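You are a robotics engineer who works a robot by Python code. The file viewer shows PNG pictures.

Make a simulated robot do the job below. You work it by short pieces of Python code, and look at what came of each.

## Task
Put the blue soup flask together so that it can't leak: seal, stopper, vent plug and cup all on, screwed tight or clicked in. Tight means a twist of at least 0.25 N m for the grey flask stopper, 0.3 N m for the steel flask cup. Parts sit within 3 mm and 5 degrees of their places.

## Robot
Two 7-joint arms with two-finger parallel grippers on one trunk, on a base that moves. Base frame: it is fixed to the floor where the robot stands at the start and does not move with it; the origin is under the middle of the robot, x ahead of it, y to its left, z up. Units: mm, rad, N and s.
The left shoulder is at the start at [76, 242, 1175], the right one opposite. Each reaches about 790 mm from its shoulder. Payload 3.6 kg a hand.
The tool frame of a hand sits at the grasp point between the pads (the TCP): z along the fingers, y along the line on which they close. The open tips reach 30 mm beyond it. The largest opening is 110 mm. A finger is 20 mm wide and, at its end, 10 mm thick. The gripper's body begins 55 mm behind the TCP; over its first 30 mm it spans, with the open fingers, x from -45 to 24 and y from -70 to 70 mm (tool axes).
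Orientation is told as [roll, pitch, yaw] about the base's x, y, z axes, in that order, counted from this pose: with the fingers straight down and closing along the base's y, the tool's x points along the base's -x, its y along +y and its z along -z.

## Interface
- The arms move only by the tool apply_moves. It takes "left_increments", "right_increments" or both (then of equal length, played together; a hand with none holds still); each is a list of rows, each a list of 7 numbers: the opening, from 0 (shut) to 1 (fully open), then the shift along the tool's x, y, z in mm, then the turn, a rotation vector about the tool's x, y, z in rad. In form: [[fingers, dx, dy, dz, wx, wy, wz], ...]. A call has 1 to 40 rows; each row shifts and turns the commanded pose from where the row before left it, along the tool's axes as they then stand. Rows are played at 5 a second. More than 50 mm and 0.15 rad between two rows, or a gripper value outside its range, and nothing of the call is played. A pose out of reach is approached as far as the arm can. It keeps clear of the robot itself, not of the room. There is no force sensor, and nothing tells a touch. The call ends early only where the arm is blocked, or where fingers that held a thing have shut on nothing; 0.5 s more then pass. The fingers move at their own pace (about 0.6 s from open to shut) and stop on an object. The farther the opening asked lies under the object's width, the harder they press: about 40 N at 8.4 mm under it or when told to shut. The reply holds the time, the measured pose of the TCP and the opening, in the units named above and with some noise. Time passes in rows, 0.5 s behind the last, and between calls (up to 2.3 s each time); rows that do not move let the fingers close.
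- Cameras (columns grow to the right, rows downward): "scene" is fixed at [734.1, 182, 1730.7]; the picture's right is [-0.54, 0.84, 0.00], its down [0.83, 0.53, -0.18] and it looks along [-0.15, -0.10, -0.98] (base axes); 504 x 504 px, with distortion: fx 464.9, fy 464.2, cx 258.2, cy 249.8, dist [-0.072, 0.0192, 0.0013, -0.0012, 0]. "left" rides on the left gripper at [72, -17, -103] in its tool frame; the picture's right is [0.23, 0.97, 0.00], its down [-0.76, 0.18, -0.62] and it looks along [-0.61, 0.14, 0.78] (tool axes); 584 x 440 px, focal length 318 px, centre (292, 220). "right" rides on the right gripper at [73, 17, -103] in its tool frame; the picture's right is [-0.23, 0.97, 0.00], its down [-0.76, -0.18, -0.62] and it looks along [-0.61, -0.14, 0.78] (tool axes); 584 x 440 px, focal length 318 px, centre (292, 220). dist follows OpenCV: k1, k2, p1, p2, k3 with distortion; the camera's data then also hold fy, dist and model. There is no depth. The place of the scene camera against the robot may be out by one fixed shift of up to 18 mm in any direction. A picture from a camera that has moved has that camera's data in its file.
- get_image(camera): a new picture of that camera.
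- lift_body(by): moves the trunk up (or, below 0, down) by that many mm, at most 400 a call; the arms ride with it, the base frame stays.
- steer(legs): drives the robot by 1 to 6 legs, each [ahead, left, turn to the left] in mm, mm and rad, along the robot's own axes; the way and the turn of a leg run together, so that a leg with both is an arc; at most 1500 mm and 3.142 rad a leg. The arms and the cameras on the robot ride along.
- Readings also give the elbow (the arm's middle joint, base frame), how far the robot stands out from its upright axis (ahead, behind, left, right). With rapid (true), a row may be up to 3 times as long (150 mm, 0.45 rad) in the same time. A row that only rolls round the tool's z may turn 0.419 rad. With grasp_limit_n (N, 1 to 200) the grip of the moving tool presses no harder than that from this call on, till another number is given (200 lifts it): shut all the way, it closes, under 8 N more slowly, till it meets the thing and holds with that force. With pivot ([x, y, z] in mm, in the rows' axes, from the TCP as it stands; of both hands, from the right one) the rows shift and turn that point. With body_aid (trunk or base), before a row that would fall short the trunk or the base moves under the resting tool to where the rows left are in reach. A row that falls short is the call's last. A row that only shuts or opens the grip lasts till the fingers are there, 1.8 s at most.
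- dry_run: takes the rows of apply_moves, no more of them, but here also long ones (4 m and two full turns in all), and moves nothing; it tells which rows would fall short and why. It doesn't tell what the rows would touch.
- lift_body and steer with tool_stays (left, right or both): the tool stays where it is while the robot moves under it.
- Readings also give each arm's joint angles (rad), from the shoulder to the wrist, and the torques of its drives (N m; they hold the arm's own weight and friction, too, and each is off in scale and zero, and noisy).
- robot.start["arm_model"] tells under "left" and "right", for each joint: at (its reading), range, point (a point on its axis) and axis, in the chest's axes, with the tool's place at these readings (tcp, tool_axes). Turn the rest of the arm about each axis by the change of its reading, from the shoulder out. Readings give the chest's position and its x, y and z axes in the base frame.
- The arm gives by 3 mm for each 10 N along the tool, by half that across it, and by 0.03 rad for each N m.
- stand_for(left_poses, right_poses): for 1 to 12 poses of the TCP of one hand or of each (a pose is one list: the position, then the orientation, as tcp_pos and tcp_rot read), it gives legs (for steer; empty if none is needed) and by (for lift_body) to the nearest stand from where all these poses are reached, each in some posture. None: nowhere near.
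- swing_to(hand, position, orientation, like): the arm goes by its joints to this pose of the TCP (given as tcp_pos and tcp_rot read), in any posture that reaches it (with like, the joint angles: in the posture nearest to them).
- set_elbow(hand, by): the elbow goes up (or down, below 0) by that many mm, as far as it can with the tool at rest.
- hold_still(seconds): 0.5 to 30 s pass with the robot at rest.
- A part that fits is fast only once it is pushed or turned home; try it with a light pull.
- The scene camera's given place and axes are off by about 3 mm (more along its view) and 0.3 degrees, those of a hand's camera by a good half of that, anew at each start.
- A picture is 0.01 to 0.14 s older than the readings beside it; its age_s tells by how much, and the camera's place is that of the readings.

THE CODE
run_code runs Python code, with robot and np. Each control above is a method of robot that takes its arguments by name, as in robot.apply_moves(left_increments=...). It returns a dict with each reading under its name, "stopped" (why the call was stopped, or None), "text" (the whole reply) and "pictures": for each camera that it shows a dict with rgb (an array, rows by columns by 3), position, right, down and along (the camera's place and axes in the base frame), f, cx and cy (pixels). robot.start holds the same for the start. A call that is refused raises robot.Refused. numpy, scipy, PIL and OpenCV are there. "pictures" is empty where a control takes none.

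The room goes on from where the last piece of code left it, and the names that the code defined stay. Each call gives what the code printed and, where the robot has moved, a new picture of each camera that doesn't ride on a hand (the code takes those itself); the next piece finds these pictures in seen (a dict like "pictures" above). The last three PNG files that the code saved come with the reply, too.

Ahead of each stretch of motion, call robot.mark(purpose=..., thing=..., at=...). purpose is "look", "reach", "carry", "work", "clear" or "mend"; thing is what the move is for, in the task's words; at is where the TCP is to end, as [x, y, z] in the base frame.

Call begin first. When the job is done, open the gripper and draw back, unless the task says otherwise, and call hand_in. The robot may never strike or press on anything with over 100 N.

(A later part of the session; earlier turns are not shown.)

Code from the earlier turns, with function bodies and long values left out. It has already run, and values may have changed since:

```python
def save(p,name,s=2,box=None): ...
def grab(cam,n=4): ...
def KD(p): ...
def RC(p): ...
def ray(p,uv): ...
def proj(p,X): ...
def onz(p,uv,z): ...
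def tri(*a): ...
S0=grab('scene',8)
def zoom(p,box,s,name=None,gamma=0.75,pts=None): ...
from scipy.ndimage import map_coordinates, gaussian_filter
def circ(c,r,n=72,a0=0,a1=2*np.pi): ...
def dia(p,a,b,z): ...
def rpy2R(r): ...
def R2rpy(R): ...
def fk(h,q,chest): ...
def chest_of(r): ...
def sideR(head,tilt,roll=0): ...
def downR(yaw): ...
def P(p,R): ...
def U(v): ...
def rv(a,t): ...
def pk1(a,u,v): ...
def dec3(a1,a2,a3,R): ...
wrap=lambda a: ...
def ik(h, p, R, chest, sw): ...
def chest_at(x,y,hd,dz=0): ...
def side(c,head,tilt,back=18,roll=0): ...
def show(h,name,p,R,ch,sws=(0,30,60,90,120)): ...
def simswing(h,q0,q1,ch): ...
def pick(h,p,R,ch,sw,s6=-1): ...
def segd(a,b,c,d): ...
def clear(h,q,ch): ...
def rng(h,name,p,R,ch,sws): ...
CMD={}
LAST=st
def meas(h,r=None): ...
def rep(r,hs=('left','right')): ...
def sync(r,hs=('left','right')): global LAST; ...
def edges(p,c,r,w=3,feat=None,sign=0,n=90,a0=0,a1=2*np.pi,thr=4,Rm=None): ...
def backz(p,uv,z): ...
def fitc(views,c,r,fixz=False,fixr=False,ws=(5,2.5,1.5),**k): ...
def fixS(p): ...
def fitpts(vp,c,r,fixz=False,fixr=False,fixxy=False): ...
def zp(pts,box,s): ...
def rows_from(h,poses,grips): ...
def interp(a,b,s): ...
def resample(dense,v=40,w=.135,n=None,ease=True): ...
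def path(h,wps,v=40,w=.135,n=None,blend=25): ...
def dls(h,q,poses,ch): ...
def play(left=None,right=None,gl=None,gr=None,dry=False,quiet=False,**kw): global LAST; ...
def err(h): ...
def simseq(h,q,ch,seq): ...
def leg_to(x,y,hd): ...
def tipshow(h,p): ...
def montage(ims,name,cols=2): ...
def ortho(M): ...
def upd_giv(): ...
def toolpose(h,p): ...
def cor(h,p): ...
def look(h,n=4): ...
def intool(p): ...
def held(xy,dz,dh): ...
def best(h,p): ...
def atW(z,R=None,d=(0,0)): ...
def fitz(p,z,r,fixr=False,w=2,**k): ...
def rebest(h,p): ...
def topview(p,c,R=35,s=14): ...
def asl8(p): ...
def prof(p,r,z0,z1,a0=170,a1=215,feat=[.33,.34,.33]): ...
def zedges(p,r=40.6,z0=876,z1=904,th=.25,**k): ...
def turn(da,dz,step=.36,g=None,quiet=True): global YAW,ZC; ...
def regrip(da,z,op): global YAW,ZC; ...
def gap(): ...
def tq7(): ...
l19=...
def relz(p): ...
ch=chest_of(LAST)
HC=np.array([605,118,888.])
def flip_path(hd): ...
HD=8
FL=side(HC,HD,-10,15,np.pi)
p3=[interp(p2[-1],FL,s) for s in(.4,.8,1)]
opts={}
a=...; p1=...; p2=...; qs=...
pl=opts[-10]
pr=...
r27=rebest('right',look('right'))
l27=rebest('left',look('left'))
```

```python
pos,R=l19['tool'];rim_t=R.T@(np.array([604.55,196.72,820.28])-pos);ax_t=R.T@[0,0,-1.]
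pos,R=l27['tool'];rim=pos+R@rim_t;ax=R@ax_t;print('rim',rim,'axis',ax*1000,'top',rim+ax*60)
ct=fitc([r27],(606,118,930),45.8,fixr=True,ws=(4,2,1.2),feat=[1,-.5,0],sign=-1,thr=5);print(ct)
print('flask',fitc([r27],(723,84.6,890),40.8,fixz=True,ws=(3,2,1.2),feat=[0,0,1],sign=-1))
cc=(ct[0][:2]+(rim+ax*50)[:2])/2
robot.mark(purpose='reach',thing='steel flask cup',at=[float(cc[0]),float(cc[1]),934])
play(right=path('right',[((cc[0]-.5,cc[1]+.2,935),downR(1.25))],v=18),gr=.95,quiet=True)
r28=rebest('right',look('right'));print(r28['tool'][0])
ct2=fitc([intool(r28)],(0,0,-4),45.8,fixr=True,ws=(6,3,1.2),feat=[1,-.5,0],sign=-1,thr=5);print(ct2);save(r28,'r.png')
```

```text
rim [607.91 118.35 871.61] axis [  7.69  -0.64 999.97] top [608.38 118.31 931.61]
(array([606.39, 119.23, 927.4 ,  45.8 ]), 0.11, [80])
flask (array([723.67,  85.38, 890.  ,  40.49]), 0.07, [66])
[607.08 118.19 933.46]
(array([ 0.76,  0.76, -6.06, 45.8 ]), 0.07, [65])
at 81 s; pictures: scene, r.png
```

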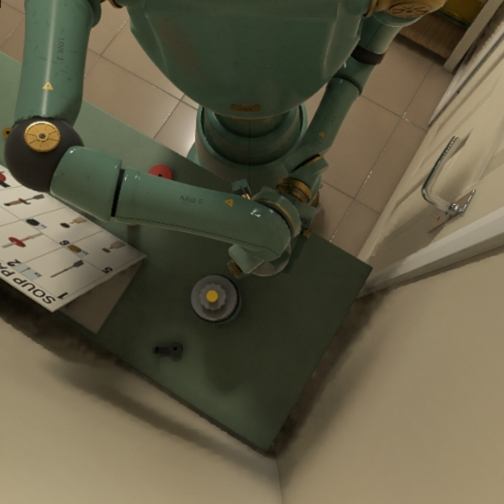

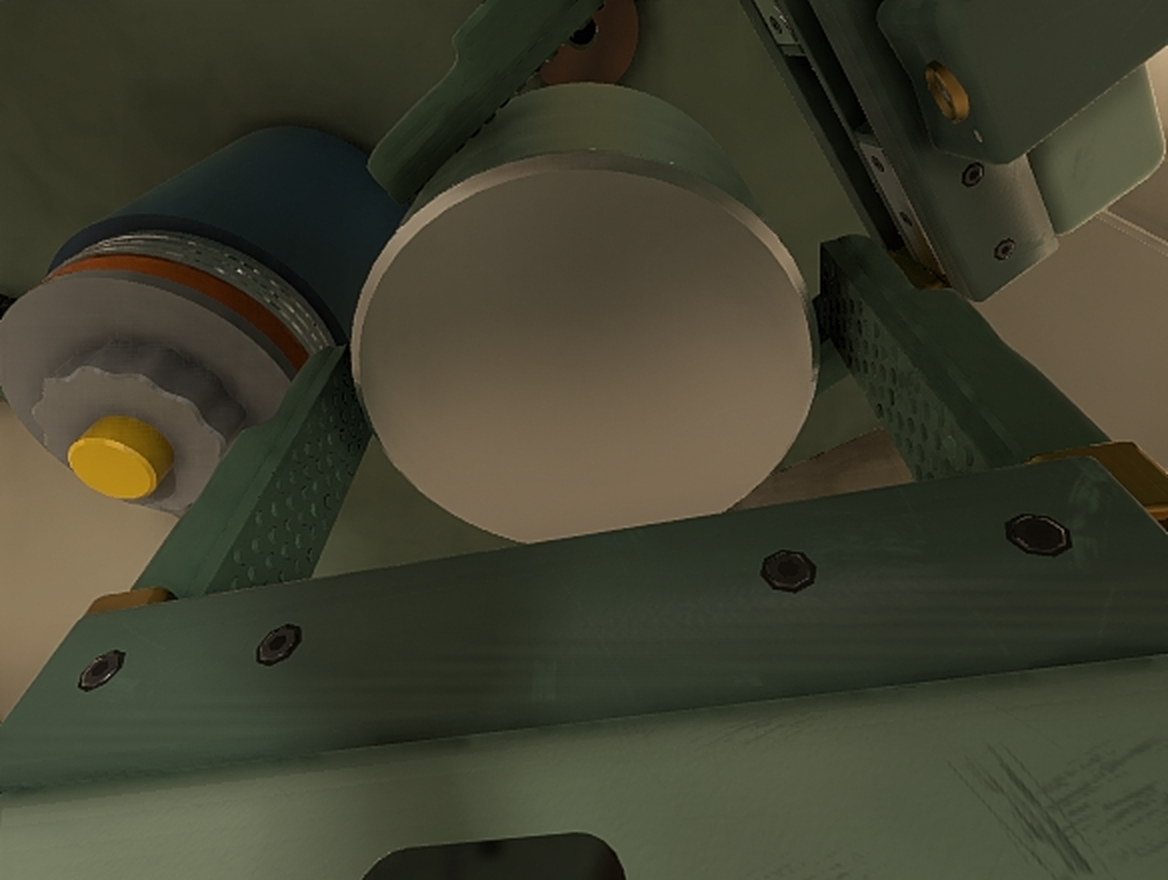

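```python
c=CMD['right'];tg=(c[0]+c[1]@[-.6,.6,0],c[1])
play(right=[tg,tg],gr=[.85,0],quiet=True);print(LAST['right_width']);assert 87<LAST['right_width']<95
play(left=[CMD['left']],gl=1,quiet=True);assert LAST['left_width']>104
robot.mark(purpose='carry',thing='steel flask cup',at=[723.4,84.8,940])
WX=np.array([723.3,84.8])
pr=path('right',[(tg[0]+[0,0,66],tg[1]),atW(1001,downR(.95))],v=34,blend=22)
a=side(HC,HD,-10,15);FC=np.array([723.4,85,840.5])
p2=[(a[0],a[1]@rv([0,0,1],np.pi*(1-s))) for s in np.cumsum([.6,1,1,1,1,1,1,1,.6])/8.2]
c=CMD['left'];CMD['left']=p2[-1];HOLD=side(FC,6,11,15);p3=path('left',[side(FC,6,11,85),HOLD],v=26,w=.11,blend=18);CMD['left']=c
pl=[c]*5+p2+p3
qs=dls('left',LAST['left_joint angles'],pl,chest_of(LAST));print(len(pr),[int(fk('left',q,ch)[2][3][1]) for q in qs],qs[-1])
play(left=pl,right=pr)
r29=rebest('right',look('right'));l29=rebest('left',look('left'));save(r29,'r.png');save(l29,'l.png')
print(fitc([intool(r29)],(0,0,-6),45.8,fixr=True,ws=(4,2,1.2),feat=[1,-.5,0],sign=-1,thr=5))
```

```text
90.6
7 [58, 58, 58, 58, 58, 62, 69, 77, 87, 100, 117, 138, 159, 170, 154, 138, 156, 165, 163, 160, 158] [ 0.36  0.13 -0.87  1.67  2.24  0.65  0.82]
t 88.0 stopped None base [243.9, -147.1, 0.522] chest [295.1, -117.2, 1176.9]
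left [708.4, 82.6, 845.0] [0.014, 1.38, -3.024] w 110.0 elb [247.1, 155.5, 871.5] 
   q [0.356, 0.134, -0.871, 1.677, 2.243, 0.654, 0.82] tq [10.78, -3.5, 1.48, 6.58, -0.27, -0.32, -0.1]
right [723.7, 84.8, 999.8] [0.002, 0.004, 0.949] w 90.6 elb [713.3, -200.8, 1244.6] 
   q [1.99, 0.213, -1.904, 1.401, -1.744, 1.614, -2.939] tq [12.42, 2.34, 10.64, -0.94, 0.05, 0.09, -0.1]
   err left [-0.36 -0.86  1.64] [-2.51 -1.48 -0.87]
   err right [ 0.4  0.  -1.2] [-2.09  3.95 -1.  ]
(array([ 0.58, -0.24, -6.9 , 45.8 ]), 0.12, [64])
at 88 s; pictures: scene, r.png, l.png
```

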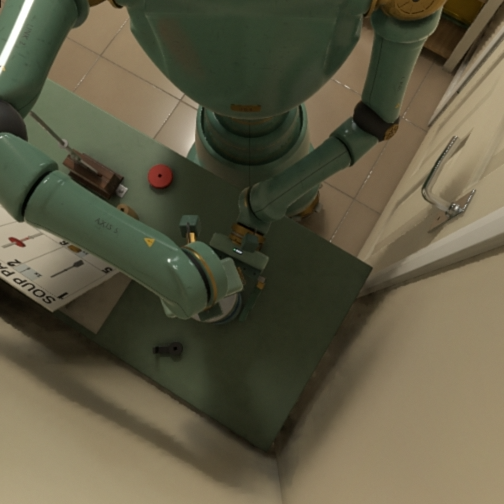

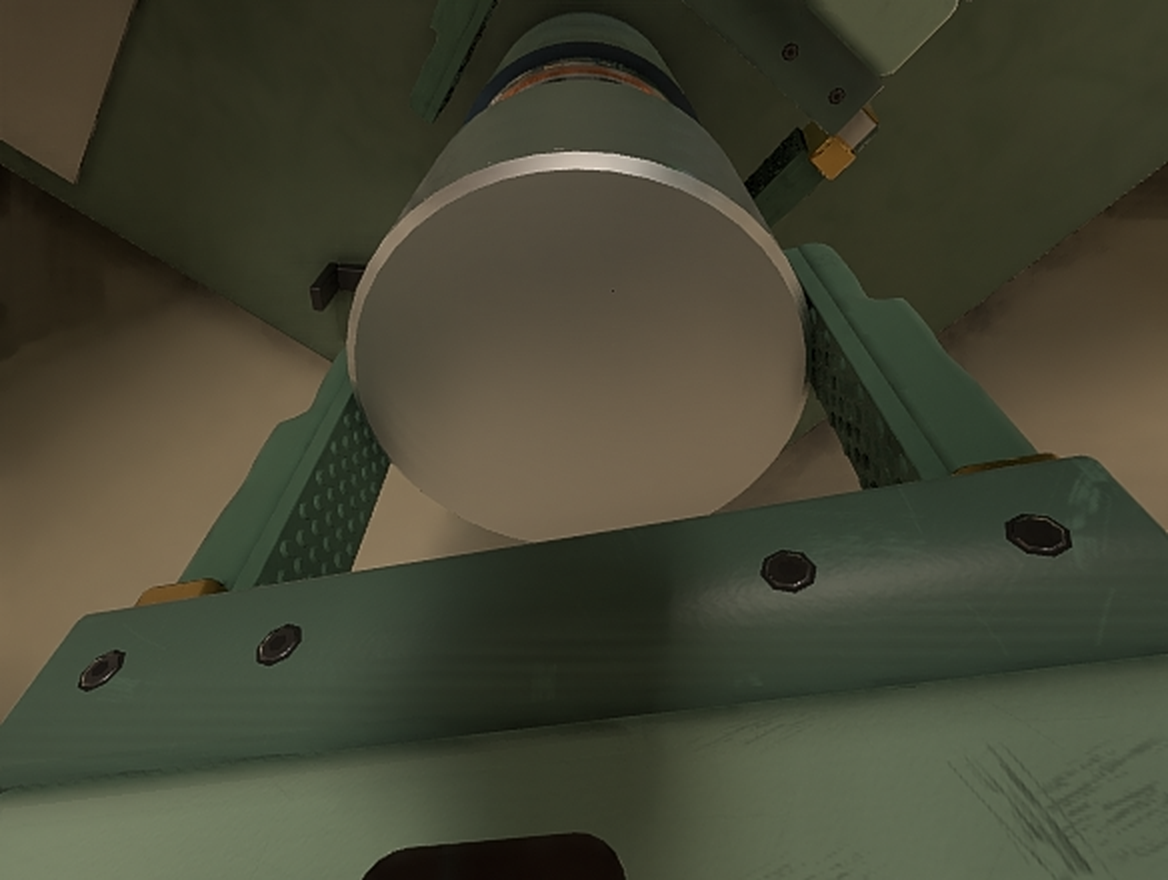

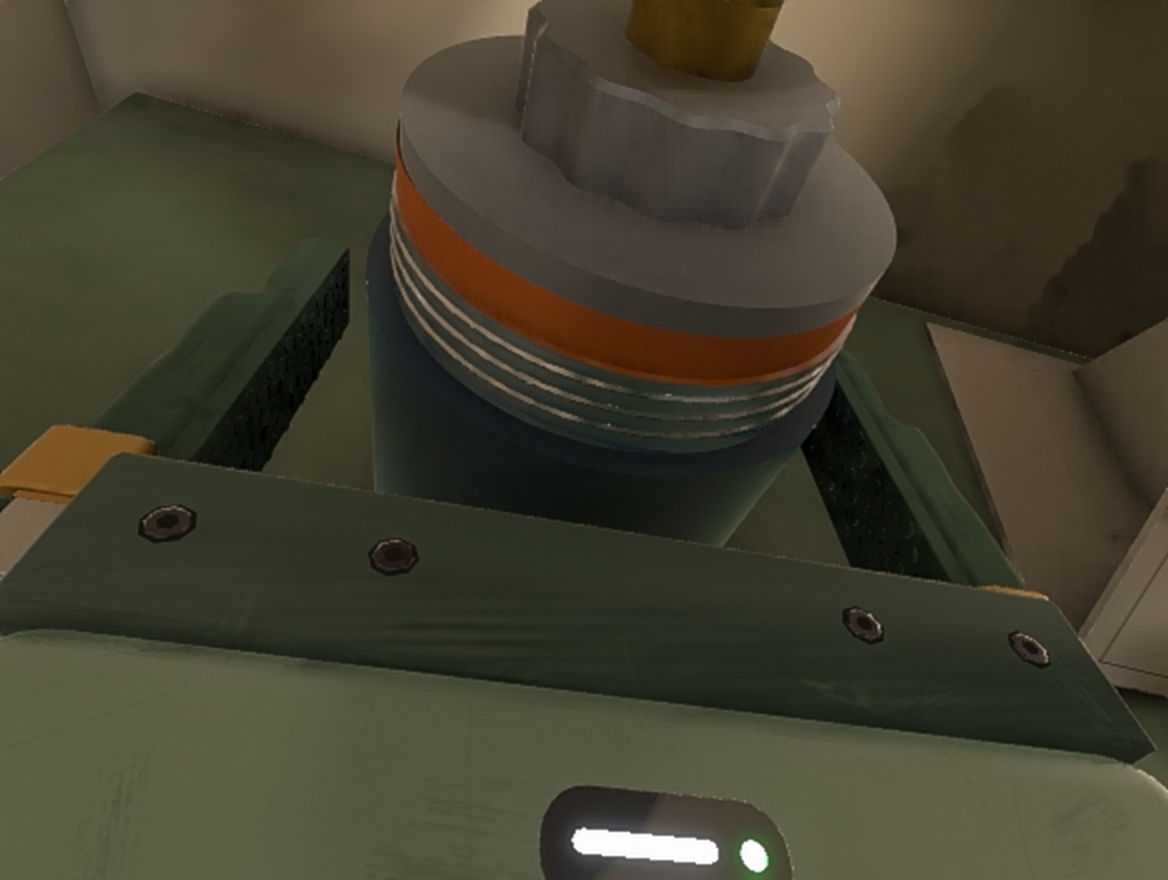

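```python
play(left=[CMD['left']],gl=[.9,.8,0],right=path('right',[atW(961)],v=16))
r30=rebest('right',look('right'));l30=rebest('left',look('left'));zoom(r30,(200,5,380,110),6,'r.png');save(l30,'l.png');print(r30['tool'][0],l30['tool'][0])
```

```text
t 89.4 stopped None base [243.9, -147.1, 0.522] chest [294.8, -117.4, 1176.9]
left [708.8, 82.2, 844.6] [0.009, 1.38, -3.029] w 91.2 elb [251.9, 159.0, 874.4] 
   q [0.36, 0.138, -0.873, 1.679, 2.248, 0.656, 0.817] tq [10.13, -2.71, 1.77, 5.6, -0.14, -0.16, 0.07]
right [723.7, 84.7, 959.5] [-0.001, -0.003, 0.949] w 90.6 elb [716.6, -194.1, 1220.8] 
   q [1.916, 0.209, -1.927, 1.407, -1.784, 1.539, -2.889] tq [13.15, 1.38, 10.63, -0.55, 0.15, 0.17, -0.14]
   err left [ 0.04 -1.26  1.24] [-1.57 -1.37 -0.96]
   err right [ 0.4 -0.1 -1.5] [ 1.86 -2.56 -1.  ]
[723.55  84.51 959.87] [708.64  82.78 844.97]
at 89 s; pictures: scene, r.png, l.png
```

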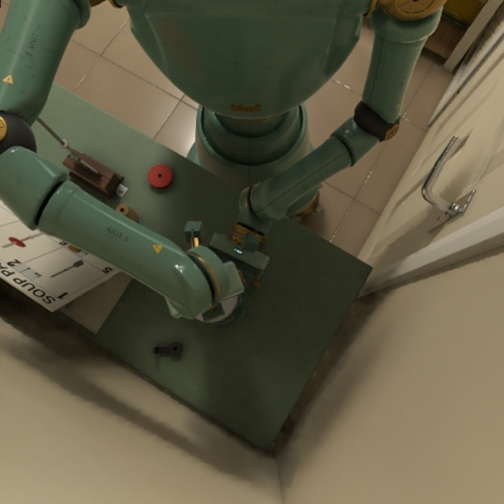

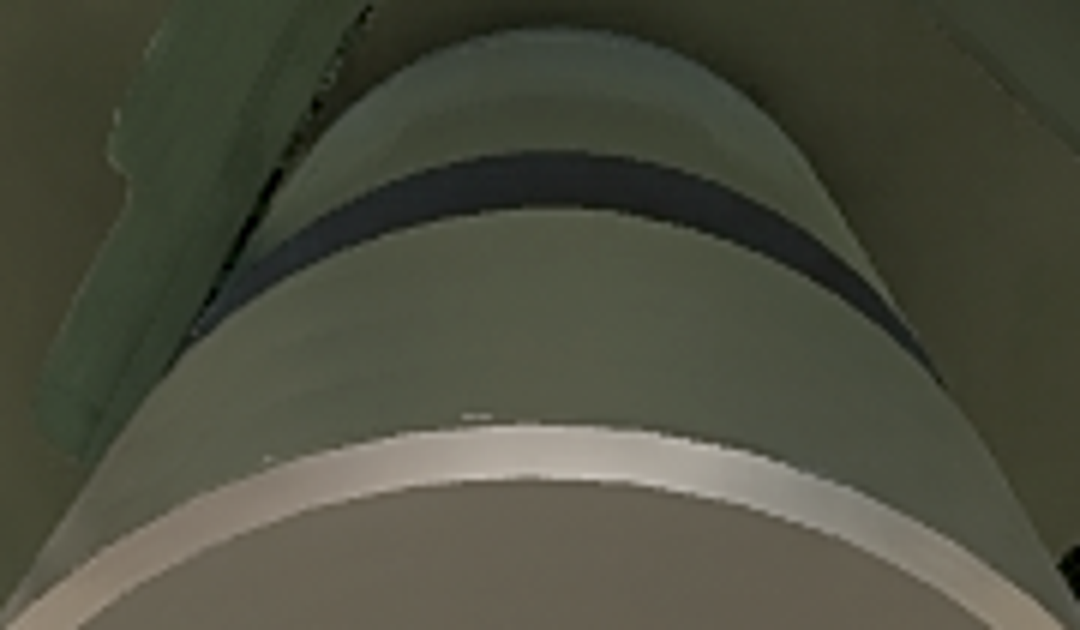

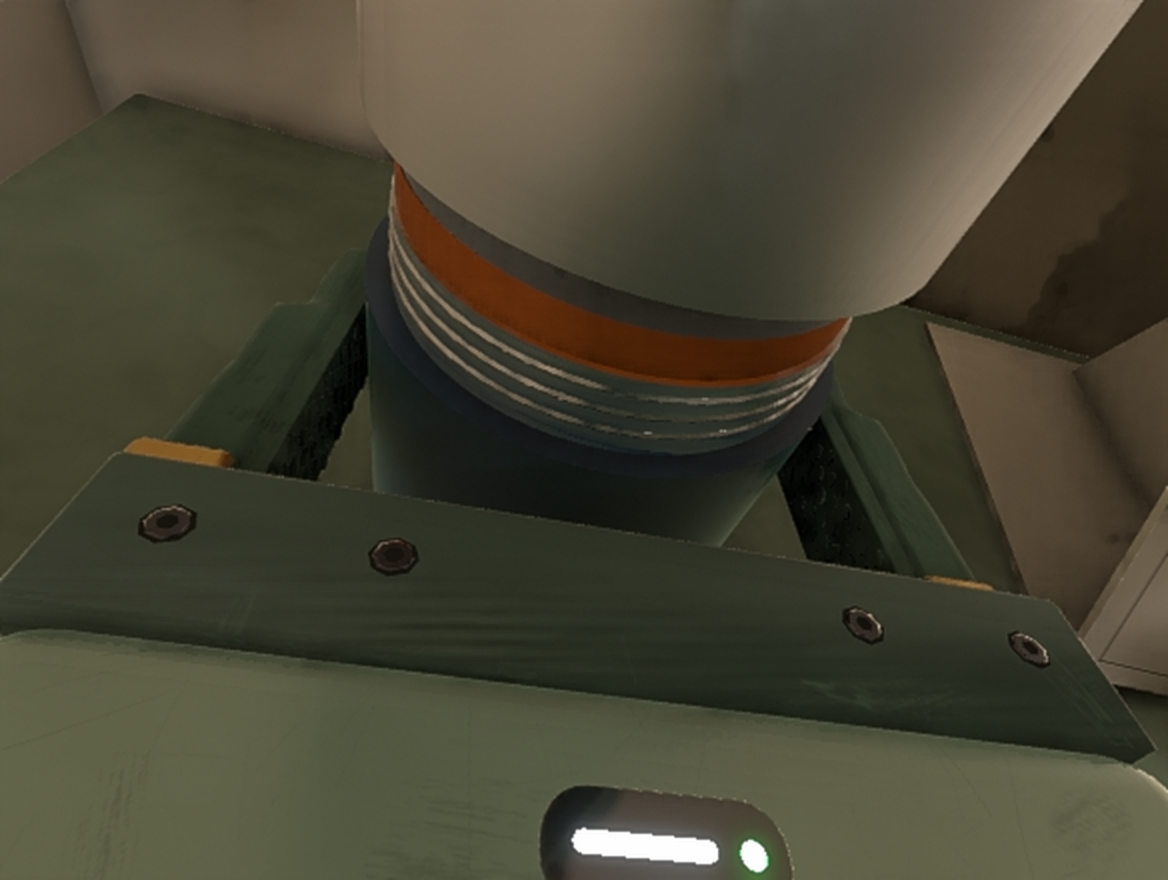

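```python
def sil(p,c,r,zs,w=5):
    o=p['position'];d=np.array(c[:2])-o[:2];D=np.linalg.norm(d);a=np.arctan2(d[1],d[0]);h=np.arcsin(r/D);Lt=np.sqrt(D*D-r*r);res=[];F=p['rgb'].astype(float)
    for s in(1,-1):
        da=np.linspace(-w,w,121)/Lt;G=[]
        for z in zs:
            t=a+s*h+da;uv=proj(p,np.c_[o[0]+Lt*np.cos(t),o[1]+Lt*np.sin(t),np.full(len(t),z)])
            G.append(np.array([map_coordinates(F[:,:,k],[uv[:,1],uv[:,0]],order=1) for k in range(3)]))
        g=np.abs(np.gradient(gaussian_filter(np.array(G),(0,0,2)),axis=2)).sum((0,1));res.append(a+s*h+da[g.argmax()])
    a=np.mean(res);D=r/np.sin((res[0]-res[1])/2);return o[:2]+D*np.array([np.cos(a),np.sin(a)])
print('L cup',sil(l30,(723.6,85),45.9,np.arange(899,908,1.)),'flask',sil(l30,(723.6,85),45.9,np.arange(800,830,2.)),sil(l30,(723.6,85),45.9,np.arange(858,863,1.)))
k=dict(ws=(4,2,1.2),a0=np.radians(125),a1=np.radians(238),thr=2)
print('L rim',fitc([l30],(723.6,85,897),45.9,fixr=True,**k),'shoulder',fitc([l30],(723.6,85,863.5),45.9,fixr=True,**k))
k=dict(ws=(3,2,1.2),a0=np.radians(195),a1=np.radians(250),thr=2)
print('R rim',fitpts([(r30,zp([(200,340),(280,280),(400,228),(560,206),(700,231),(820,288),(920,365)],(200,5),6))],(723.6,85,897),45.9,fixr=True,fixz=True),'shoulder',fitpts([(r30,zp([(215,305),(290,237),(420,172),(560,149),(700,175),(820,248),(900,325)],(200,5),6))],(723.6,85,863.5),45.9,fixr=True,fixz=True))
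```

```text
L cup [724.48  83.73] flask [724.62  84.42] [724.61  84.33]
L rim (array([724.17,  83.7 , 895.57,  45.9 ]), 0.04, [88]) shoulder (array([720.79,  85.61, 868.33,  45.9 ]), 0.1, [33])
R rim (array([723.57,  84.57, 897.  ,  45.9 ]), np.float64(0.25)) shoulder (array([724.2 ,  85.41, 863.5 ,  45.9 ]), np.float64(0.3))
at 89 s; pictures: none, as the robot has not moved
```

```python
WX=WX+[.35,.7]
for zs in((959,955,951,947,943),(939.5,936),(933,)):
    play(right=[atW(z) for z in zs])
    if err('right')[0][2]>.3: break
l31=look('left');save(l31,'l.png')
l8=l30;cx_=np.array([724.6,84.35]);print(zedges(l30,45.9,855,900),zedges(l31,45.9,855,900))
```

```text
t 90.6 stopped None base [243.9, -147.1, 0.522] chest [294.9, -117.3, 1176.9]
right [724.2, 84.0, 941.8] [-0.001, -0.001, 0.949] w 90.6 elb [719.3, -194.6, 1212.1] 
   q [1.883, 0.204, -1.939, 1.395, -1.796, 1.51, -2.876] tq [12.94, 1.69, 10.62, 0.15, -0.09, 0.0, 0.01]
   err right [ 0.55 -1.5  -1.2 ] [ 0.23 -1.4  -1.  ]
t 91.4 stopped None base [243.9, -147.1, 0.522] chest [293.4, -117.5, 1176.8]
right [723.3, 85.0, 937.6] [-0.007, -0.006, 0.948] w 90.6 elb [716.9, -196.0, 1207.1] 
   q [1.874, 0.201, -1.944, 1.398, -1.806, 1.497, -2.862] tq [11.98, 1.97, 9.1, -0.04, 0.13, 0.17, -0.18]
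   err right [-0.35 -0.5   1.6 ] [ 0.8  -9.18 -2.02]
[(868.9, 0.5), (870.1, 0.4), (872.75, 1.0), (873.7, -0.5), (876.4, 0.9), (877.25, -0.9), (880.15, 1.6), (881.0, -1.3), (884.15, -0.8), (895.15, 1.6)] [(869.35, 0.4), (872.4, 2.0)]
at 91 s; pictures: scene, l.png
```

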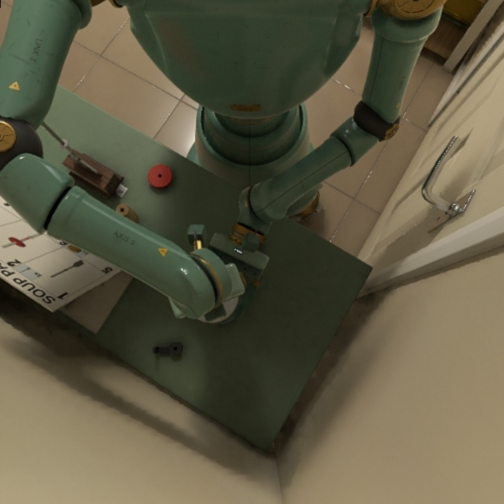

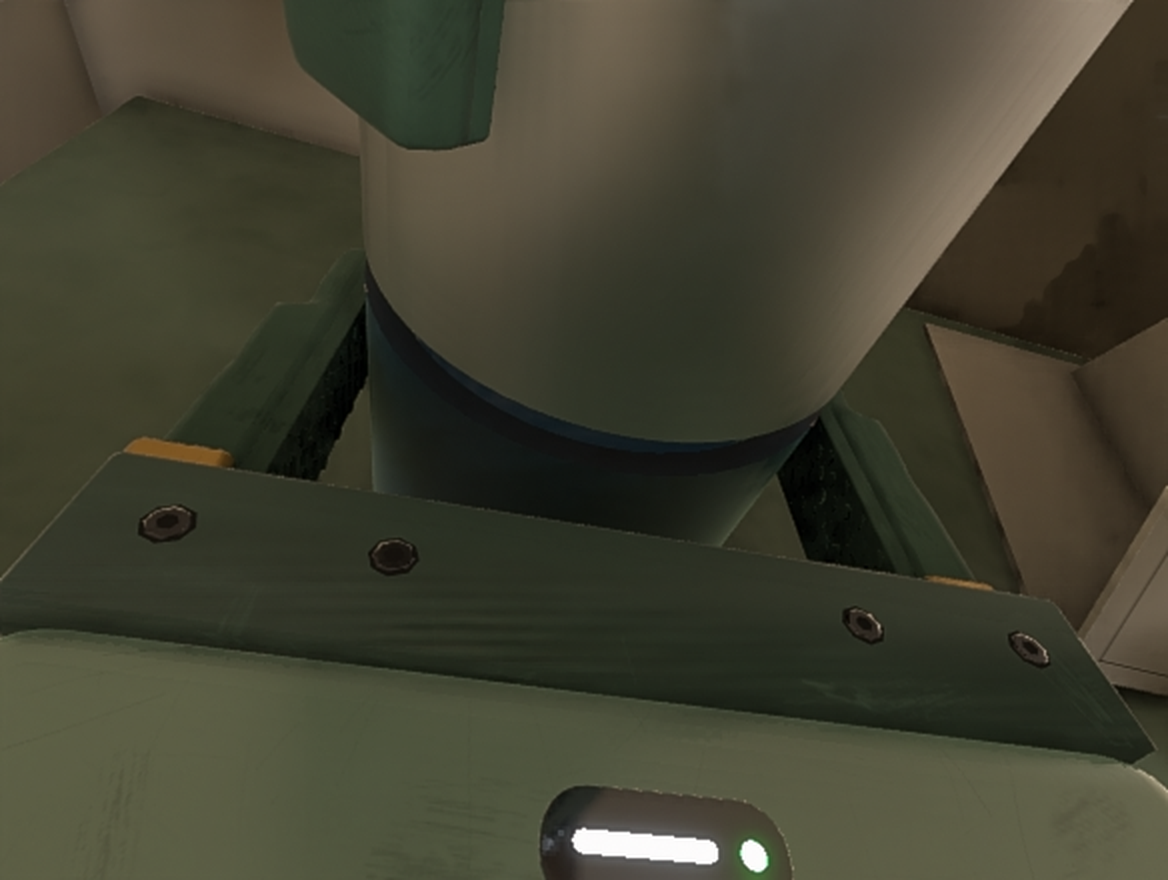

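```python
robot.mark(purpose='work',thing='steel flask cup',at=[723.6,85.3,929])
YAW=.95;ZC=936.;WX=np.array([723.6,85.3])
def rimz():
    p=look('left',3);e=zedges(p,45.9,858,880,th=.15);print('  edges',e);return p,max(e,key=lambda t:t[1])[0]
p,z0=rimz()
turn(2.05,1.6,step=.41);p,z1=rimz()
if z0-z1>.6 and abs(tq7())<.25:
    turn(3.69,(z0-z1)/2.05*3.69,step=.41);p,z2=rimz()
save(p,'l.png');print(clear('right',LAST['right_joint angles'],chest_of(LAST)))
```

```text
edges [(864.3, -0.2), (869.35, 0.4), (872.4, 2.0), (873.2, -0.2)]
yaw -1.10 tcp [724.3, 84.4, 934.5] err [ 0.7 -0.9  0.1] [-8.98  6.66 -4.02] j7 -0.871 tq [11.77, 2.34, 10.06, 0.12, -0.7, -0.44, 0.0] w 90.6 
  elb [723.1, -198.7, 1182.0] Ltq [10.85, -2.38, 2.37, 6.1, -0.21, 0.0, 0.16] [708.8, 82.2, 844.6]
  edges [(864.25, -0.4), (869.3, 0.4), (871.0, 2.2), (871.75, -0.2)]
yaw -4.79 tcp [724.2, 84.8, 932.7] err [ 0.6  -0.5   0.82] [ 0.53 -6.06  0.81] j7 2.578 tq [11.61, 1.32, 9.27, 3.31, -0.66, -0.05, 0.08] w 90.6 
  elb [709.0, -204.5, 1101.5] Ltq [10.39, -1.84, 1.77, 6.09, -0.09, 0.1, -0.01] [710.0, 82.9, 842.9]
  edges [(864.2, -0.5), (868.6, 2.8), (869.45, -0.3)]
24.307572992637972
at 95 s; pictures: scene, l.png
```

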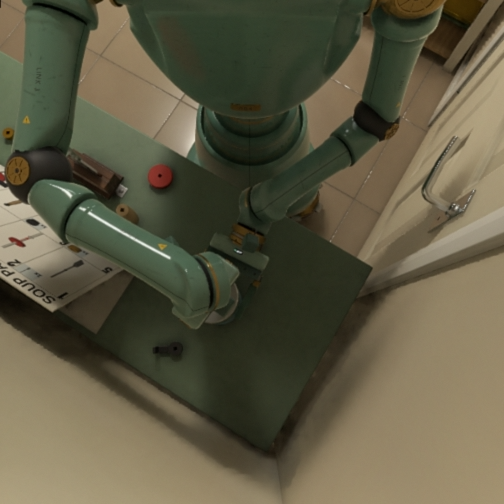

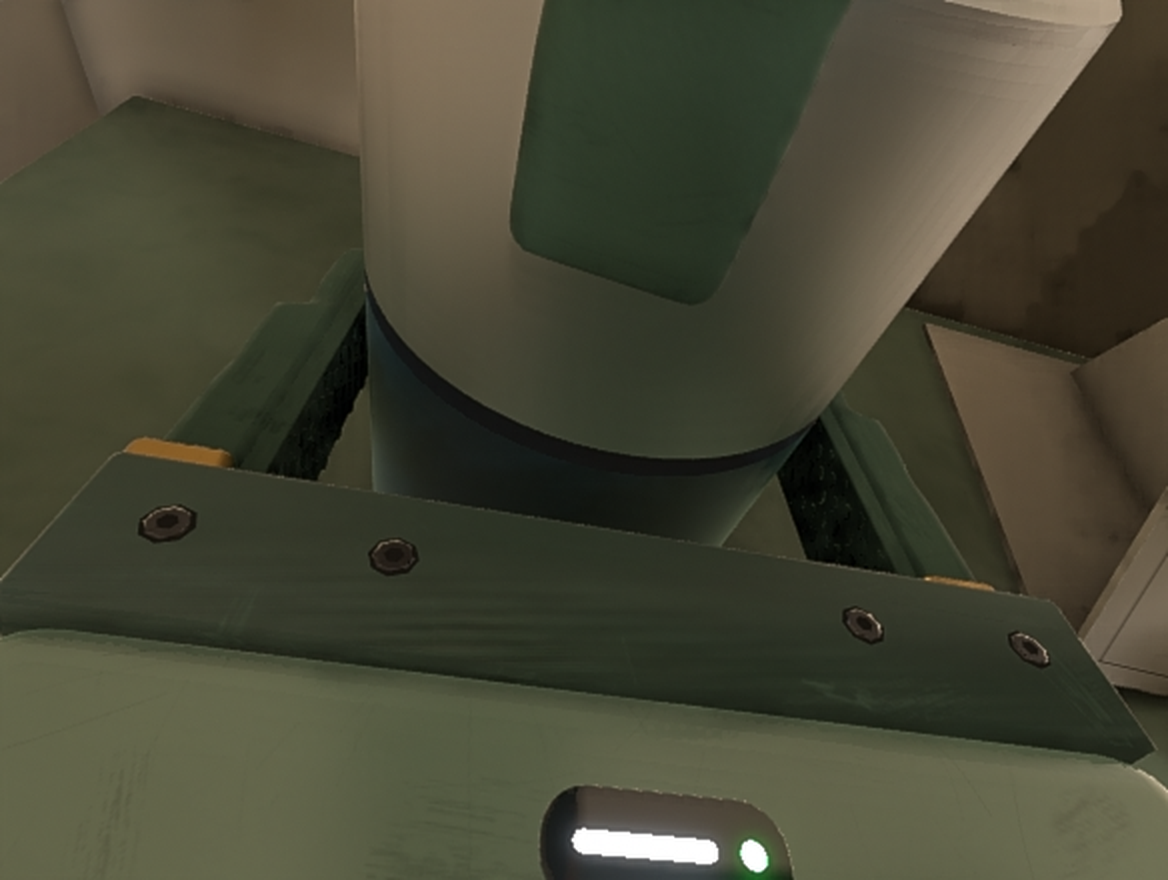

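```python
WX=np.array([723.8,85.1])
regrip(5.76,933.3,.93)
play(right=[CMD['right']],gr=0,quiet=True,grasp_limit_n=15)
p,z=rimz()
turn(5.76,5.76*.64+.8,step=.412);p,z=rimz();save(p,'l.png');print(clear('right',LAST['right_joint angles'],chest_of(LAST)),LAST['left_width'])
```

```text
t 98.9 stopped None base [243.9, -147.1, 0.522] chest [294.8, -116.8, 1178.7]
right [724.5, 84.1, 933.3] [0.003, -0.005, 0.971] w 102.7 elb [718.5, -196.1, 1202.3] 
   q [1.848, 0.208, -1.93, 1.389, -1.822, 1.499, -2.896] tq [12.95, 1.17, 10.2, -0.21, 0.05, 0.19, -0.02]
   err right [ 0.7 -1.   0. ] [ 5.82 -0.35  1.01]
  edges [(864.15, -0.4), (868.55, 2.5), (869.4, -0.2)]
yaw -4.79 tcp [724.0, 84.1, 930.0] err [ 0.2  -1.    1.19] [-2.83  2.23 -5.19] j7 2.588 tq [12.31, 1.32, 10.59, 3.23, -0.83, -0.05, 0.01] w 91.5 
  elb [712.6, -200.8, 1098.3] Ltq [8.71, -2.16, 2.4, 5.83, -0.27, 0.07, 0.06] [710.1, 83.0, 842.9]
  edges [(864.15, -0.5), (865.05, 2.7), (865.95, -0.2)]
23.79860490809834 91.2
at 104 s; pictures: scene, l.png
```

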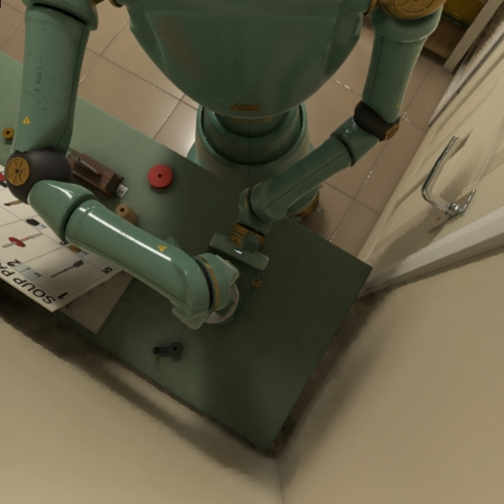

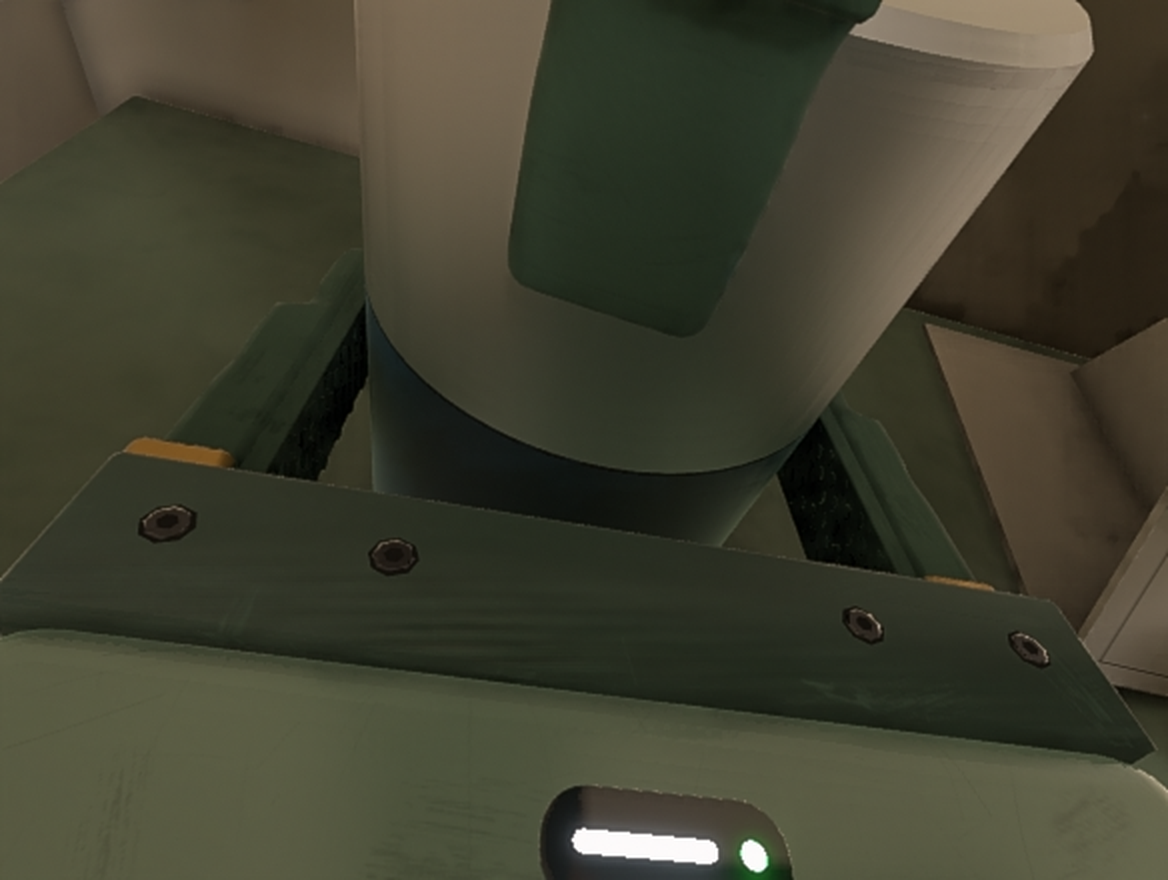

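```python
regrip(3.72,930,.93)
play(right=[CMD['right']],gr=0,quiet=True)
tot=0
for da in(1.0,.3,.3,.3,.3,.3,.3,.3):
    turn(da,da*.64+(.6 if tot==0 else 0));tot+=da;p,z=rimz();print('  total',round(tot,2),'twist',round(tq7(),2))
    if tq7()>.35: break
save(p,'l.png')
```

```text
t 106.8 stopped None base [243.9, -147.1, 0.522] chest [295.0, -117.3, 1177.2]
right [723.1, 83.2, 930.3] [0.002, -0.001, -1.069] w 102.4 elb [721.3, -199.4, 1183.4] 
   q [1.768, 0.227, -1.81, 1.386, -1.972, 1.614, -0.887] tq [12.24, 1.62, 11.04, 1.45, 0.0, 0.0, 0.0]
   err right [-0.7 -1.9  0.3] [ 0.08 -2.23  1.  ]
yaw -2.07 tcp [723.3, 85.3, 929.9] err [-0.5   0.2   1.14] [-1.29  1.83 12.  ] j7 0.061 tq [12.27, 2.78, 10.31, -0.06, -0.63, 0.25, 0.66] w 91.1 
  elb [719.4, -199.2, 1159.6] Ltq [9.68, -2.49, 1.08, 5.57, -0.03, -0.08, 0.14] [709.7, 83.4, 844.7]
  edges [(864.15, 2.6), (865.0, -0.2)]
  total 1.0 twist 0.73
at 110 s; pictures: scene, l.png
```

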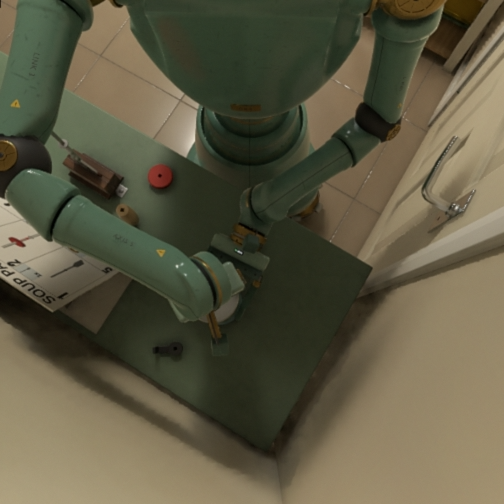

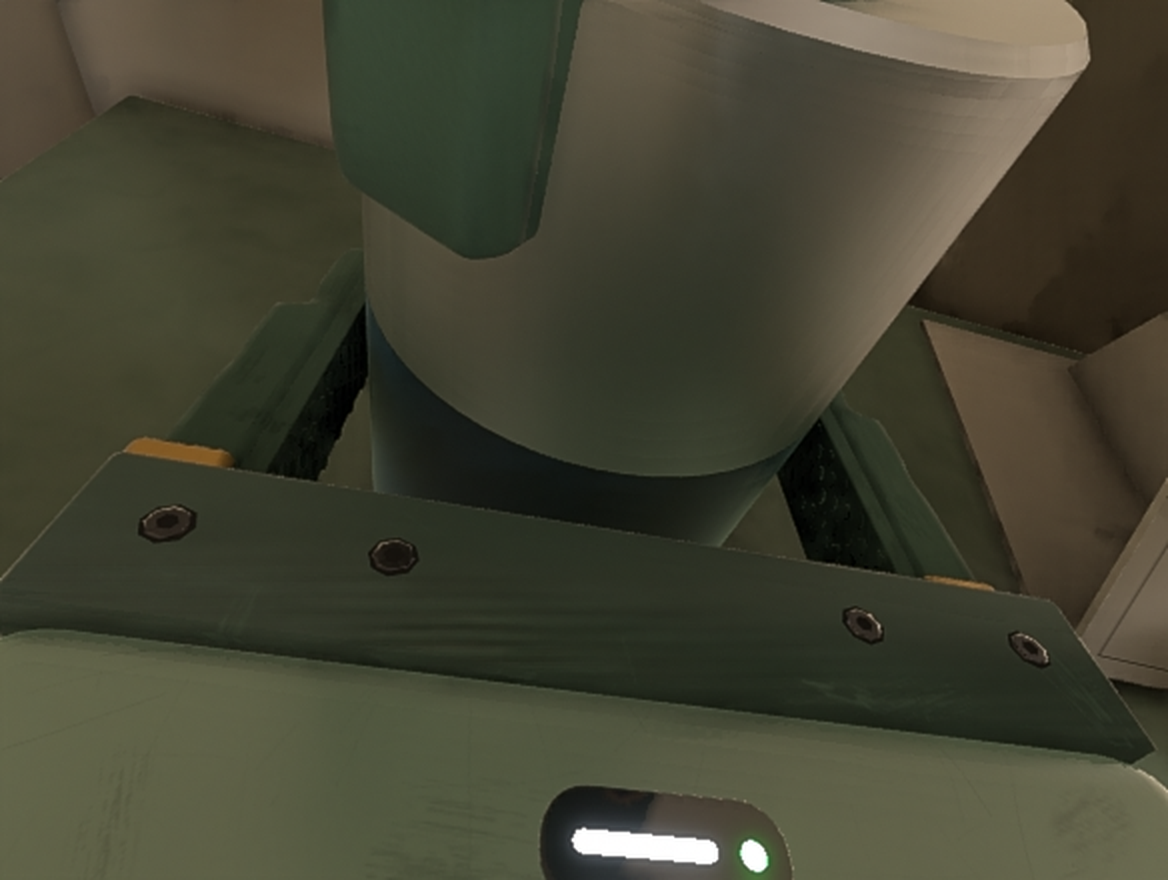

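```python
turn(.07,0);p,z=rimz();print('twist',tq7())
```

```text
yaw -2.14 tcp [723.2, 85.0, 929.9] err [-0.6  -0.1   1.14] [ 1.28  3.92 17.  ] j7 0.127 tq [12.42, 3.41, 10.01, 0.22, -0.68, 0.16, 0.66] w 91.0 
  elb [724.2, -200.4, 1156.9] Ltq [8.88, -3.04, 0.79, 6.17, -0.13, 0.07, 0.08] [709.8, 83.4, 844.7]
  edges [(864.1, 2.5), (865.05, -0.2)]
twist 0.73
at 110 s; pictures: scene
```

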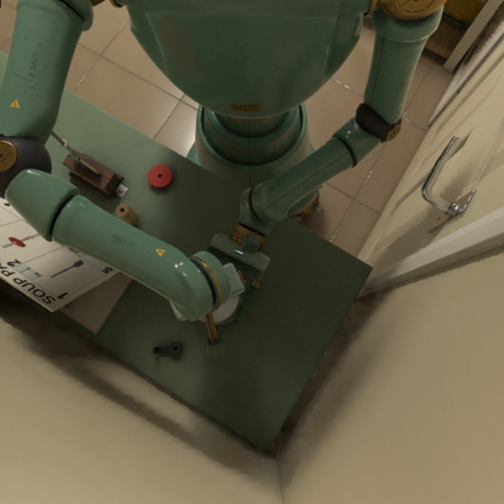

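```python
robot.mark(purpose='clear',thing='steel flask cup',at=[690,10,1040])
play(right=[CMD['right']],gr=.97,quiet=True);assert LAST['right_width']>102
pr=path('right',[atW(1005),((690,10,1040),CMD['right'][1])],v=38)
play(right=pr,gr=[.97,.97,1],grasp_limit_n=200)
c=CMD['left'];F0=np.array([724,85,0])
END=held((826,241),0.5,5)
robot.mark(purpose='carry',thing='blue soup flask',at=[float(v) for v in END[0]])
pl=path('left',[held((726,88),18,0),held((826,241),18,5),held((826,241),6,5)],v=30,blend=15)+[held((826,241),2.5,5)]
play(left=pl)
l40=rebest('left',look('left'));print(l40['tool'][0],l30['tool'][0]);save(l40,'l.png')
```

```text
t 112.5 stopped None base [243.9, -147.1, 0.522] chest [294.9, -117.2, 1177.1]
right [690.8, 8.5, 1038.9] [-0.003, 0.0, -2.143] w 109.9 elb [738.2, -274.7, 1226.1] 
   q [1.913, 0.48, -1.623, 1.798, -2.012, 1.902, 0.227] tq [11.35, 0.9, 10.8, 0.33, 0.08, 0.14, -0.13]
   err right [ 0.8 -1.5 -1.1] [ 1.62  2.52 -3.  ]
t 114.6 stopped None base [243.9, -147.1, 0.522] chest [295.4, -116.9, 1177.0]
left [811.1, 237.6, 845.1] [-0.014, 1.379, -2.965] w 91.2 elb [341.1, 207.1, 921.9] 
   q [0.712, 0.113, -0.717, 1.15, 2.48, 0.337, 0.949] tq [21.11, -3.28, 4.53, 7.74, -0.33, -0.58, 0.04]
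   err left [ 0.15 -0.54 -0.76] [ 2.66  0.3  -1.65]
[811.29 237.62 845.77] [708.64  82.78 844.97]
at 115 s; pictures: scene, l.png
```

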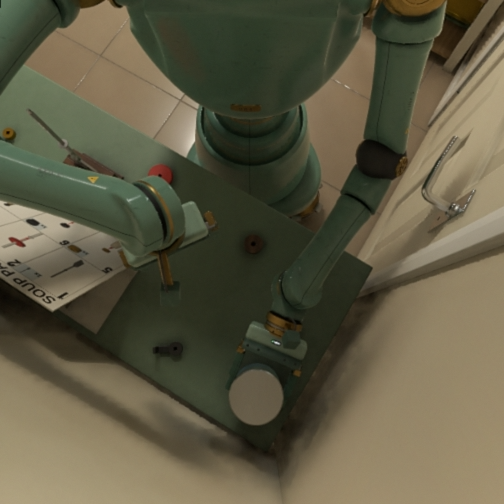

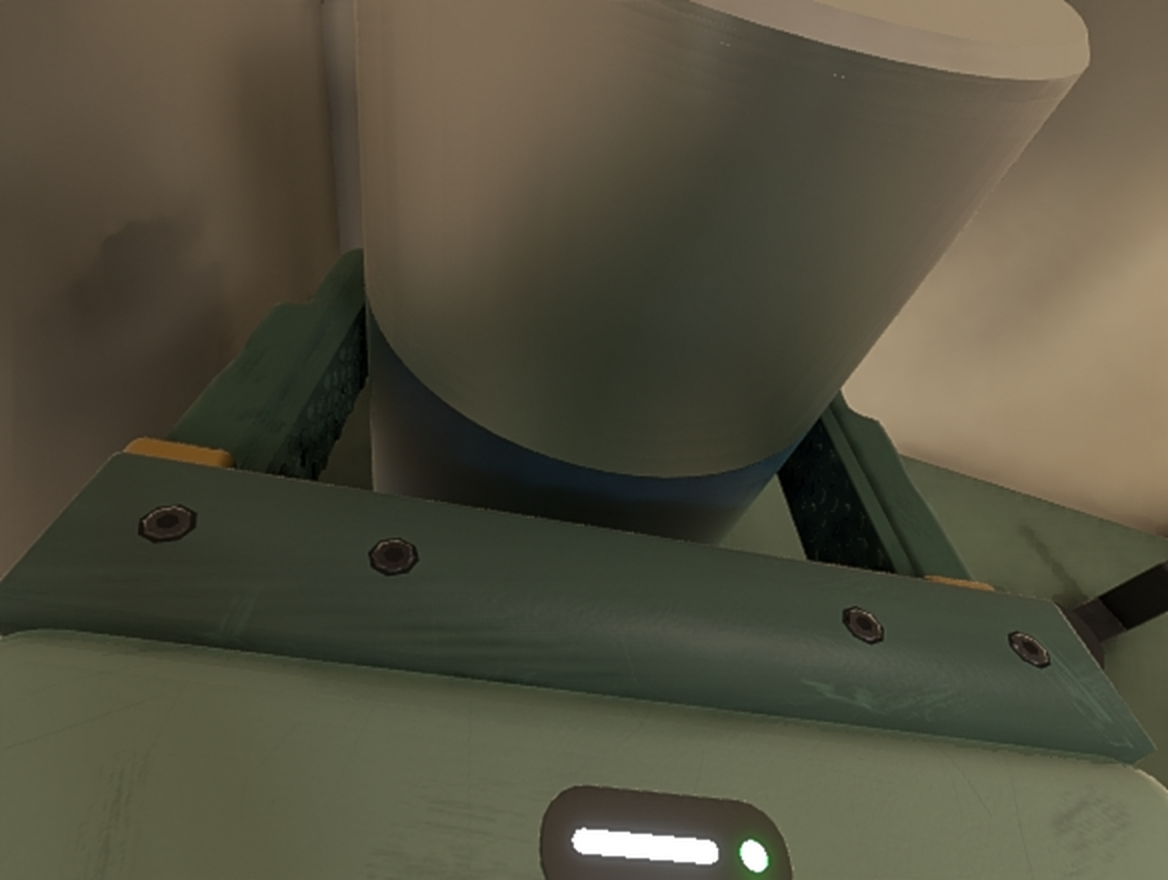

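```python
c=(CMD['left'][0]+[0,0,-1.6],CMD['left'][1])
play(left=[c,c],quiet=True)
b1=(c[0]-c[1][:,2]*72,c[1]);b2=(np.array([675,170,875.]),c[1])
robot.mark(purpose='clear',thing='blue soup flask',at=[675,170,875])
pl=[c]+path('left',[b1,b2],v=32,blend=12)
print([round(clear('left',q,ch)) for q in dls('left',LAST['left_joint angles'],pl,chest_of(LAST))])
play(left=pl,gl=1)
l41=look('left');save(l41,'l.png');S2=grab('scene',4)
montage([zoom(p,(0,90,380,470),1.9) for p in(S0,S2)],'a.png')
```

```text
[49, 44, 38, 38, 47, 58, 62]
t 117.2 stopped None base [243.9, -147.1, 0.522] chest [295.0, -117.2, 1177.1]
left [674.9, 171.1, 876.0] [-0.014, 1.377, -2.965] w 110.1 elb [217.6, 219.9, 886.0] 
   q [0.368, 0.361, -0.803, 1.885, 2.388, 0.757, 0.768] tq [11.49, -0.36, 3.96, 6.25, -0.41, -0.41, 0.04]
   err left [-0.1  1.1  1. ] [ 2.31  2.27 -1.65]
at 117 s; pictures: scene, l.png, a.png
```

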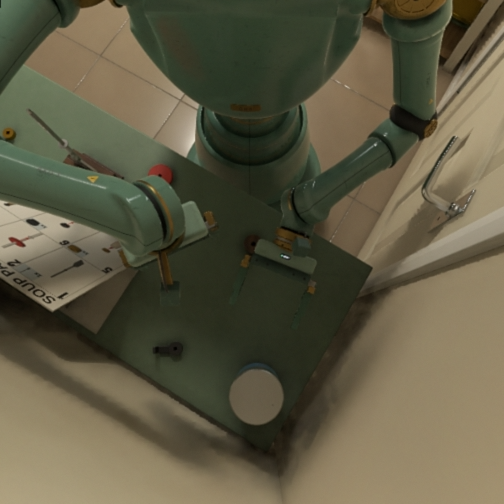

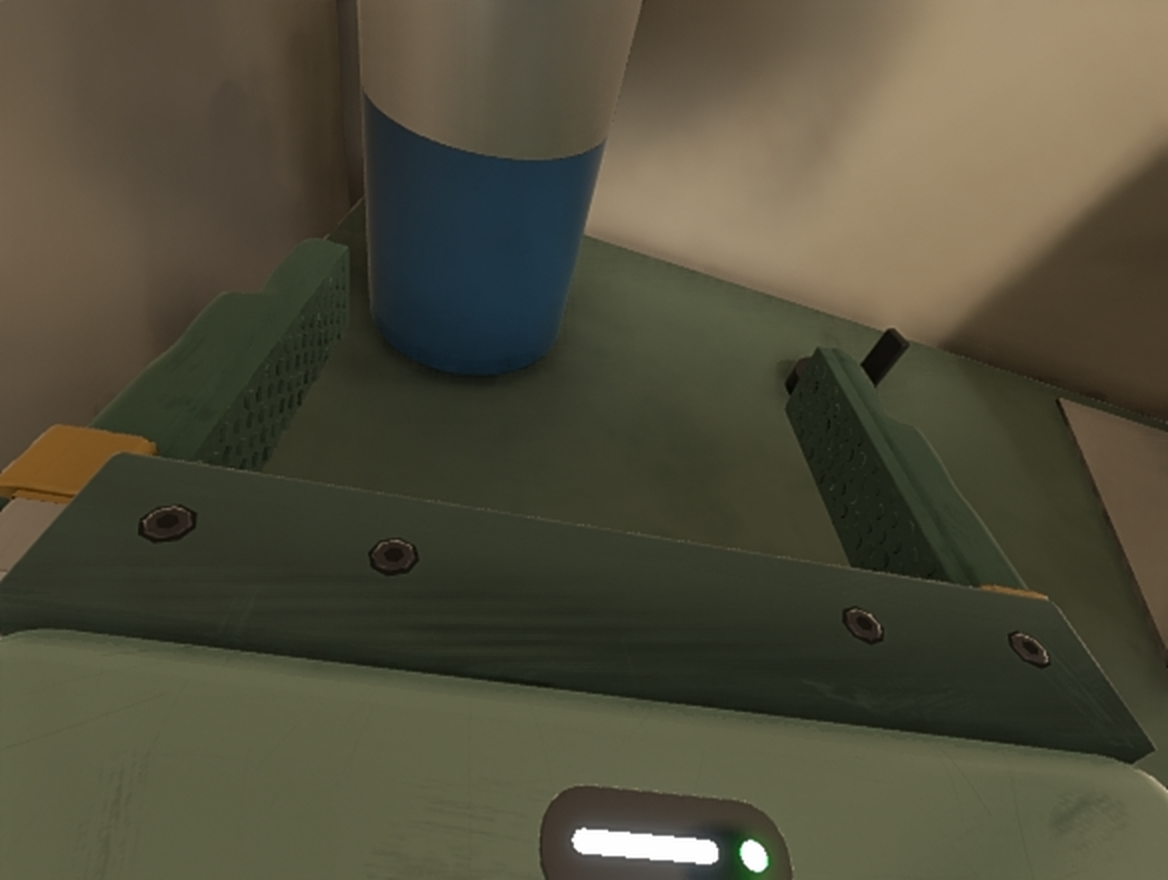

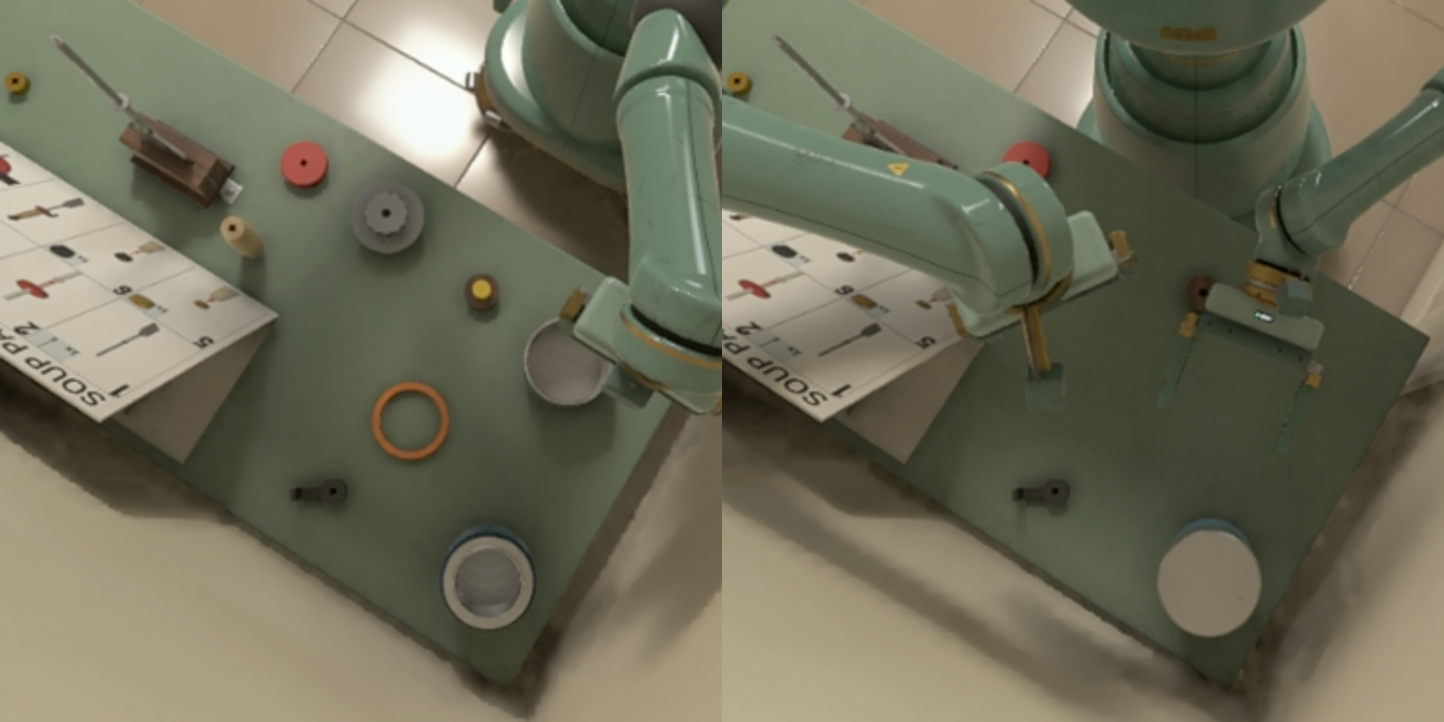

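Request:
hand_in()

```text
Handed in.
```

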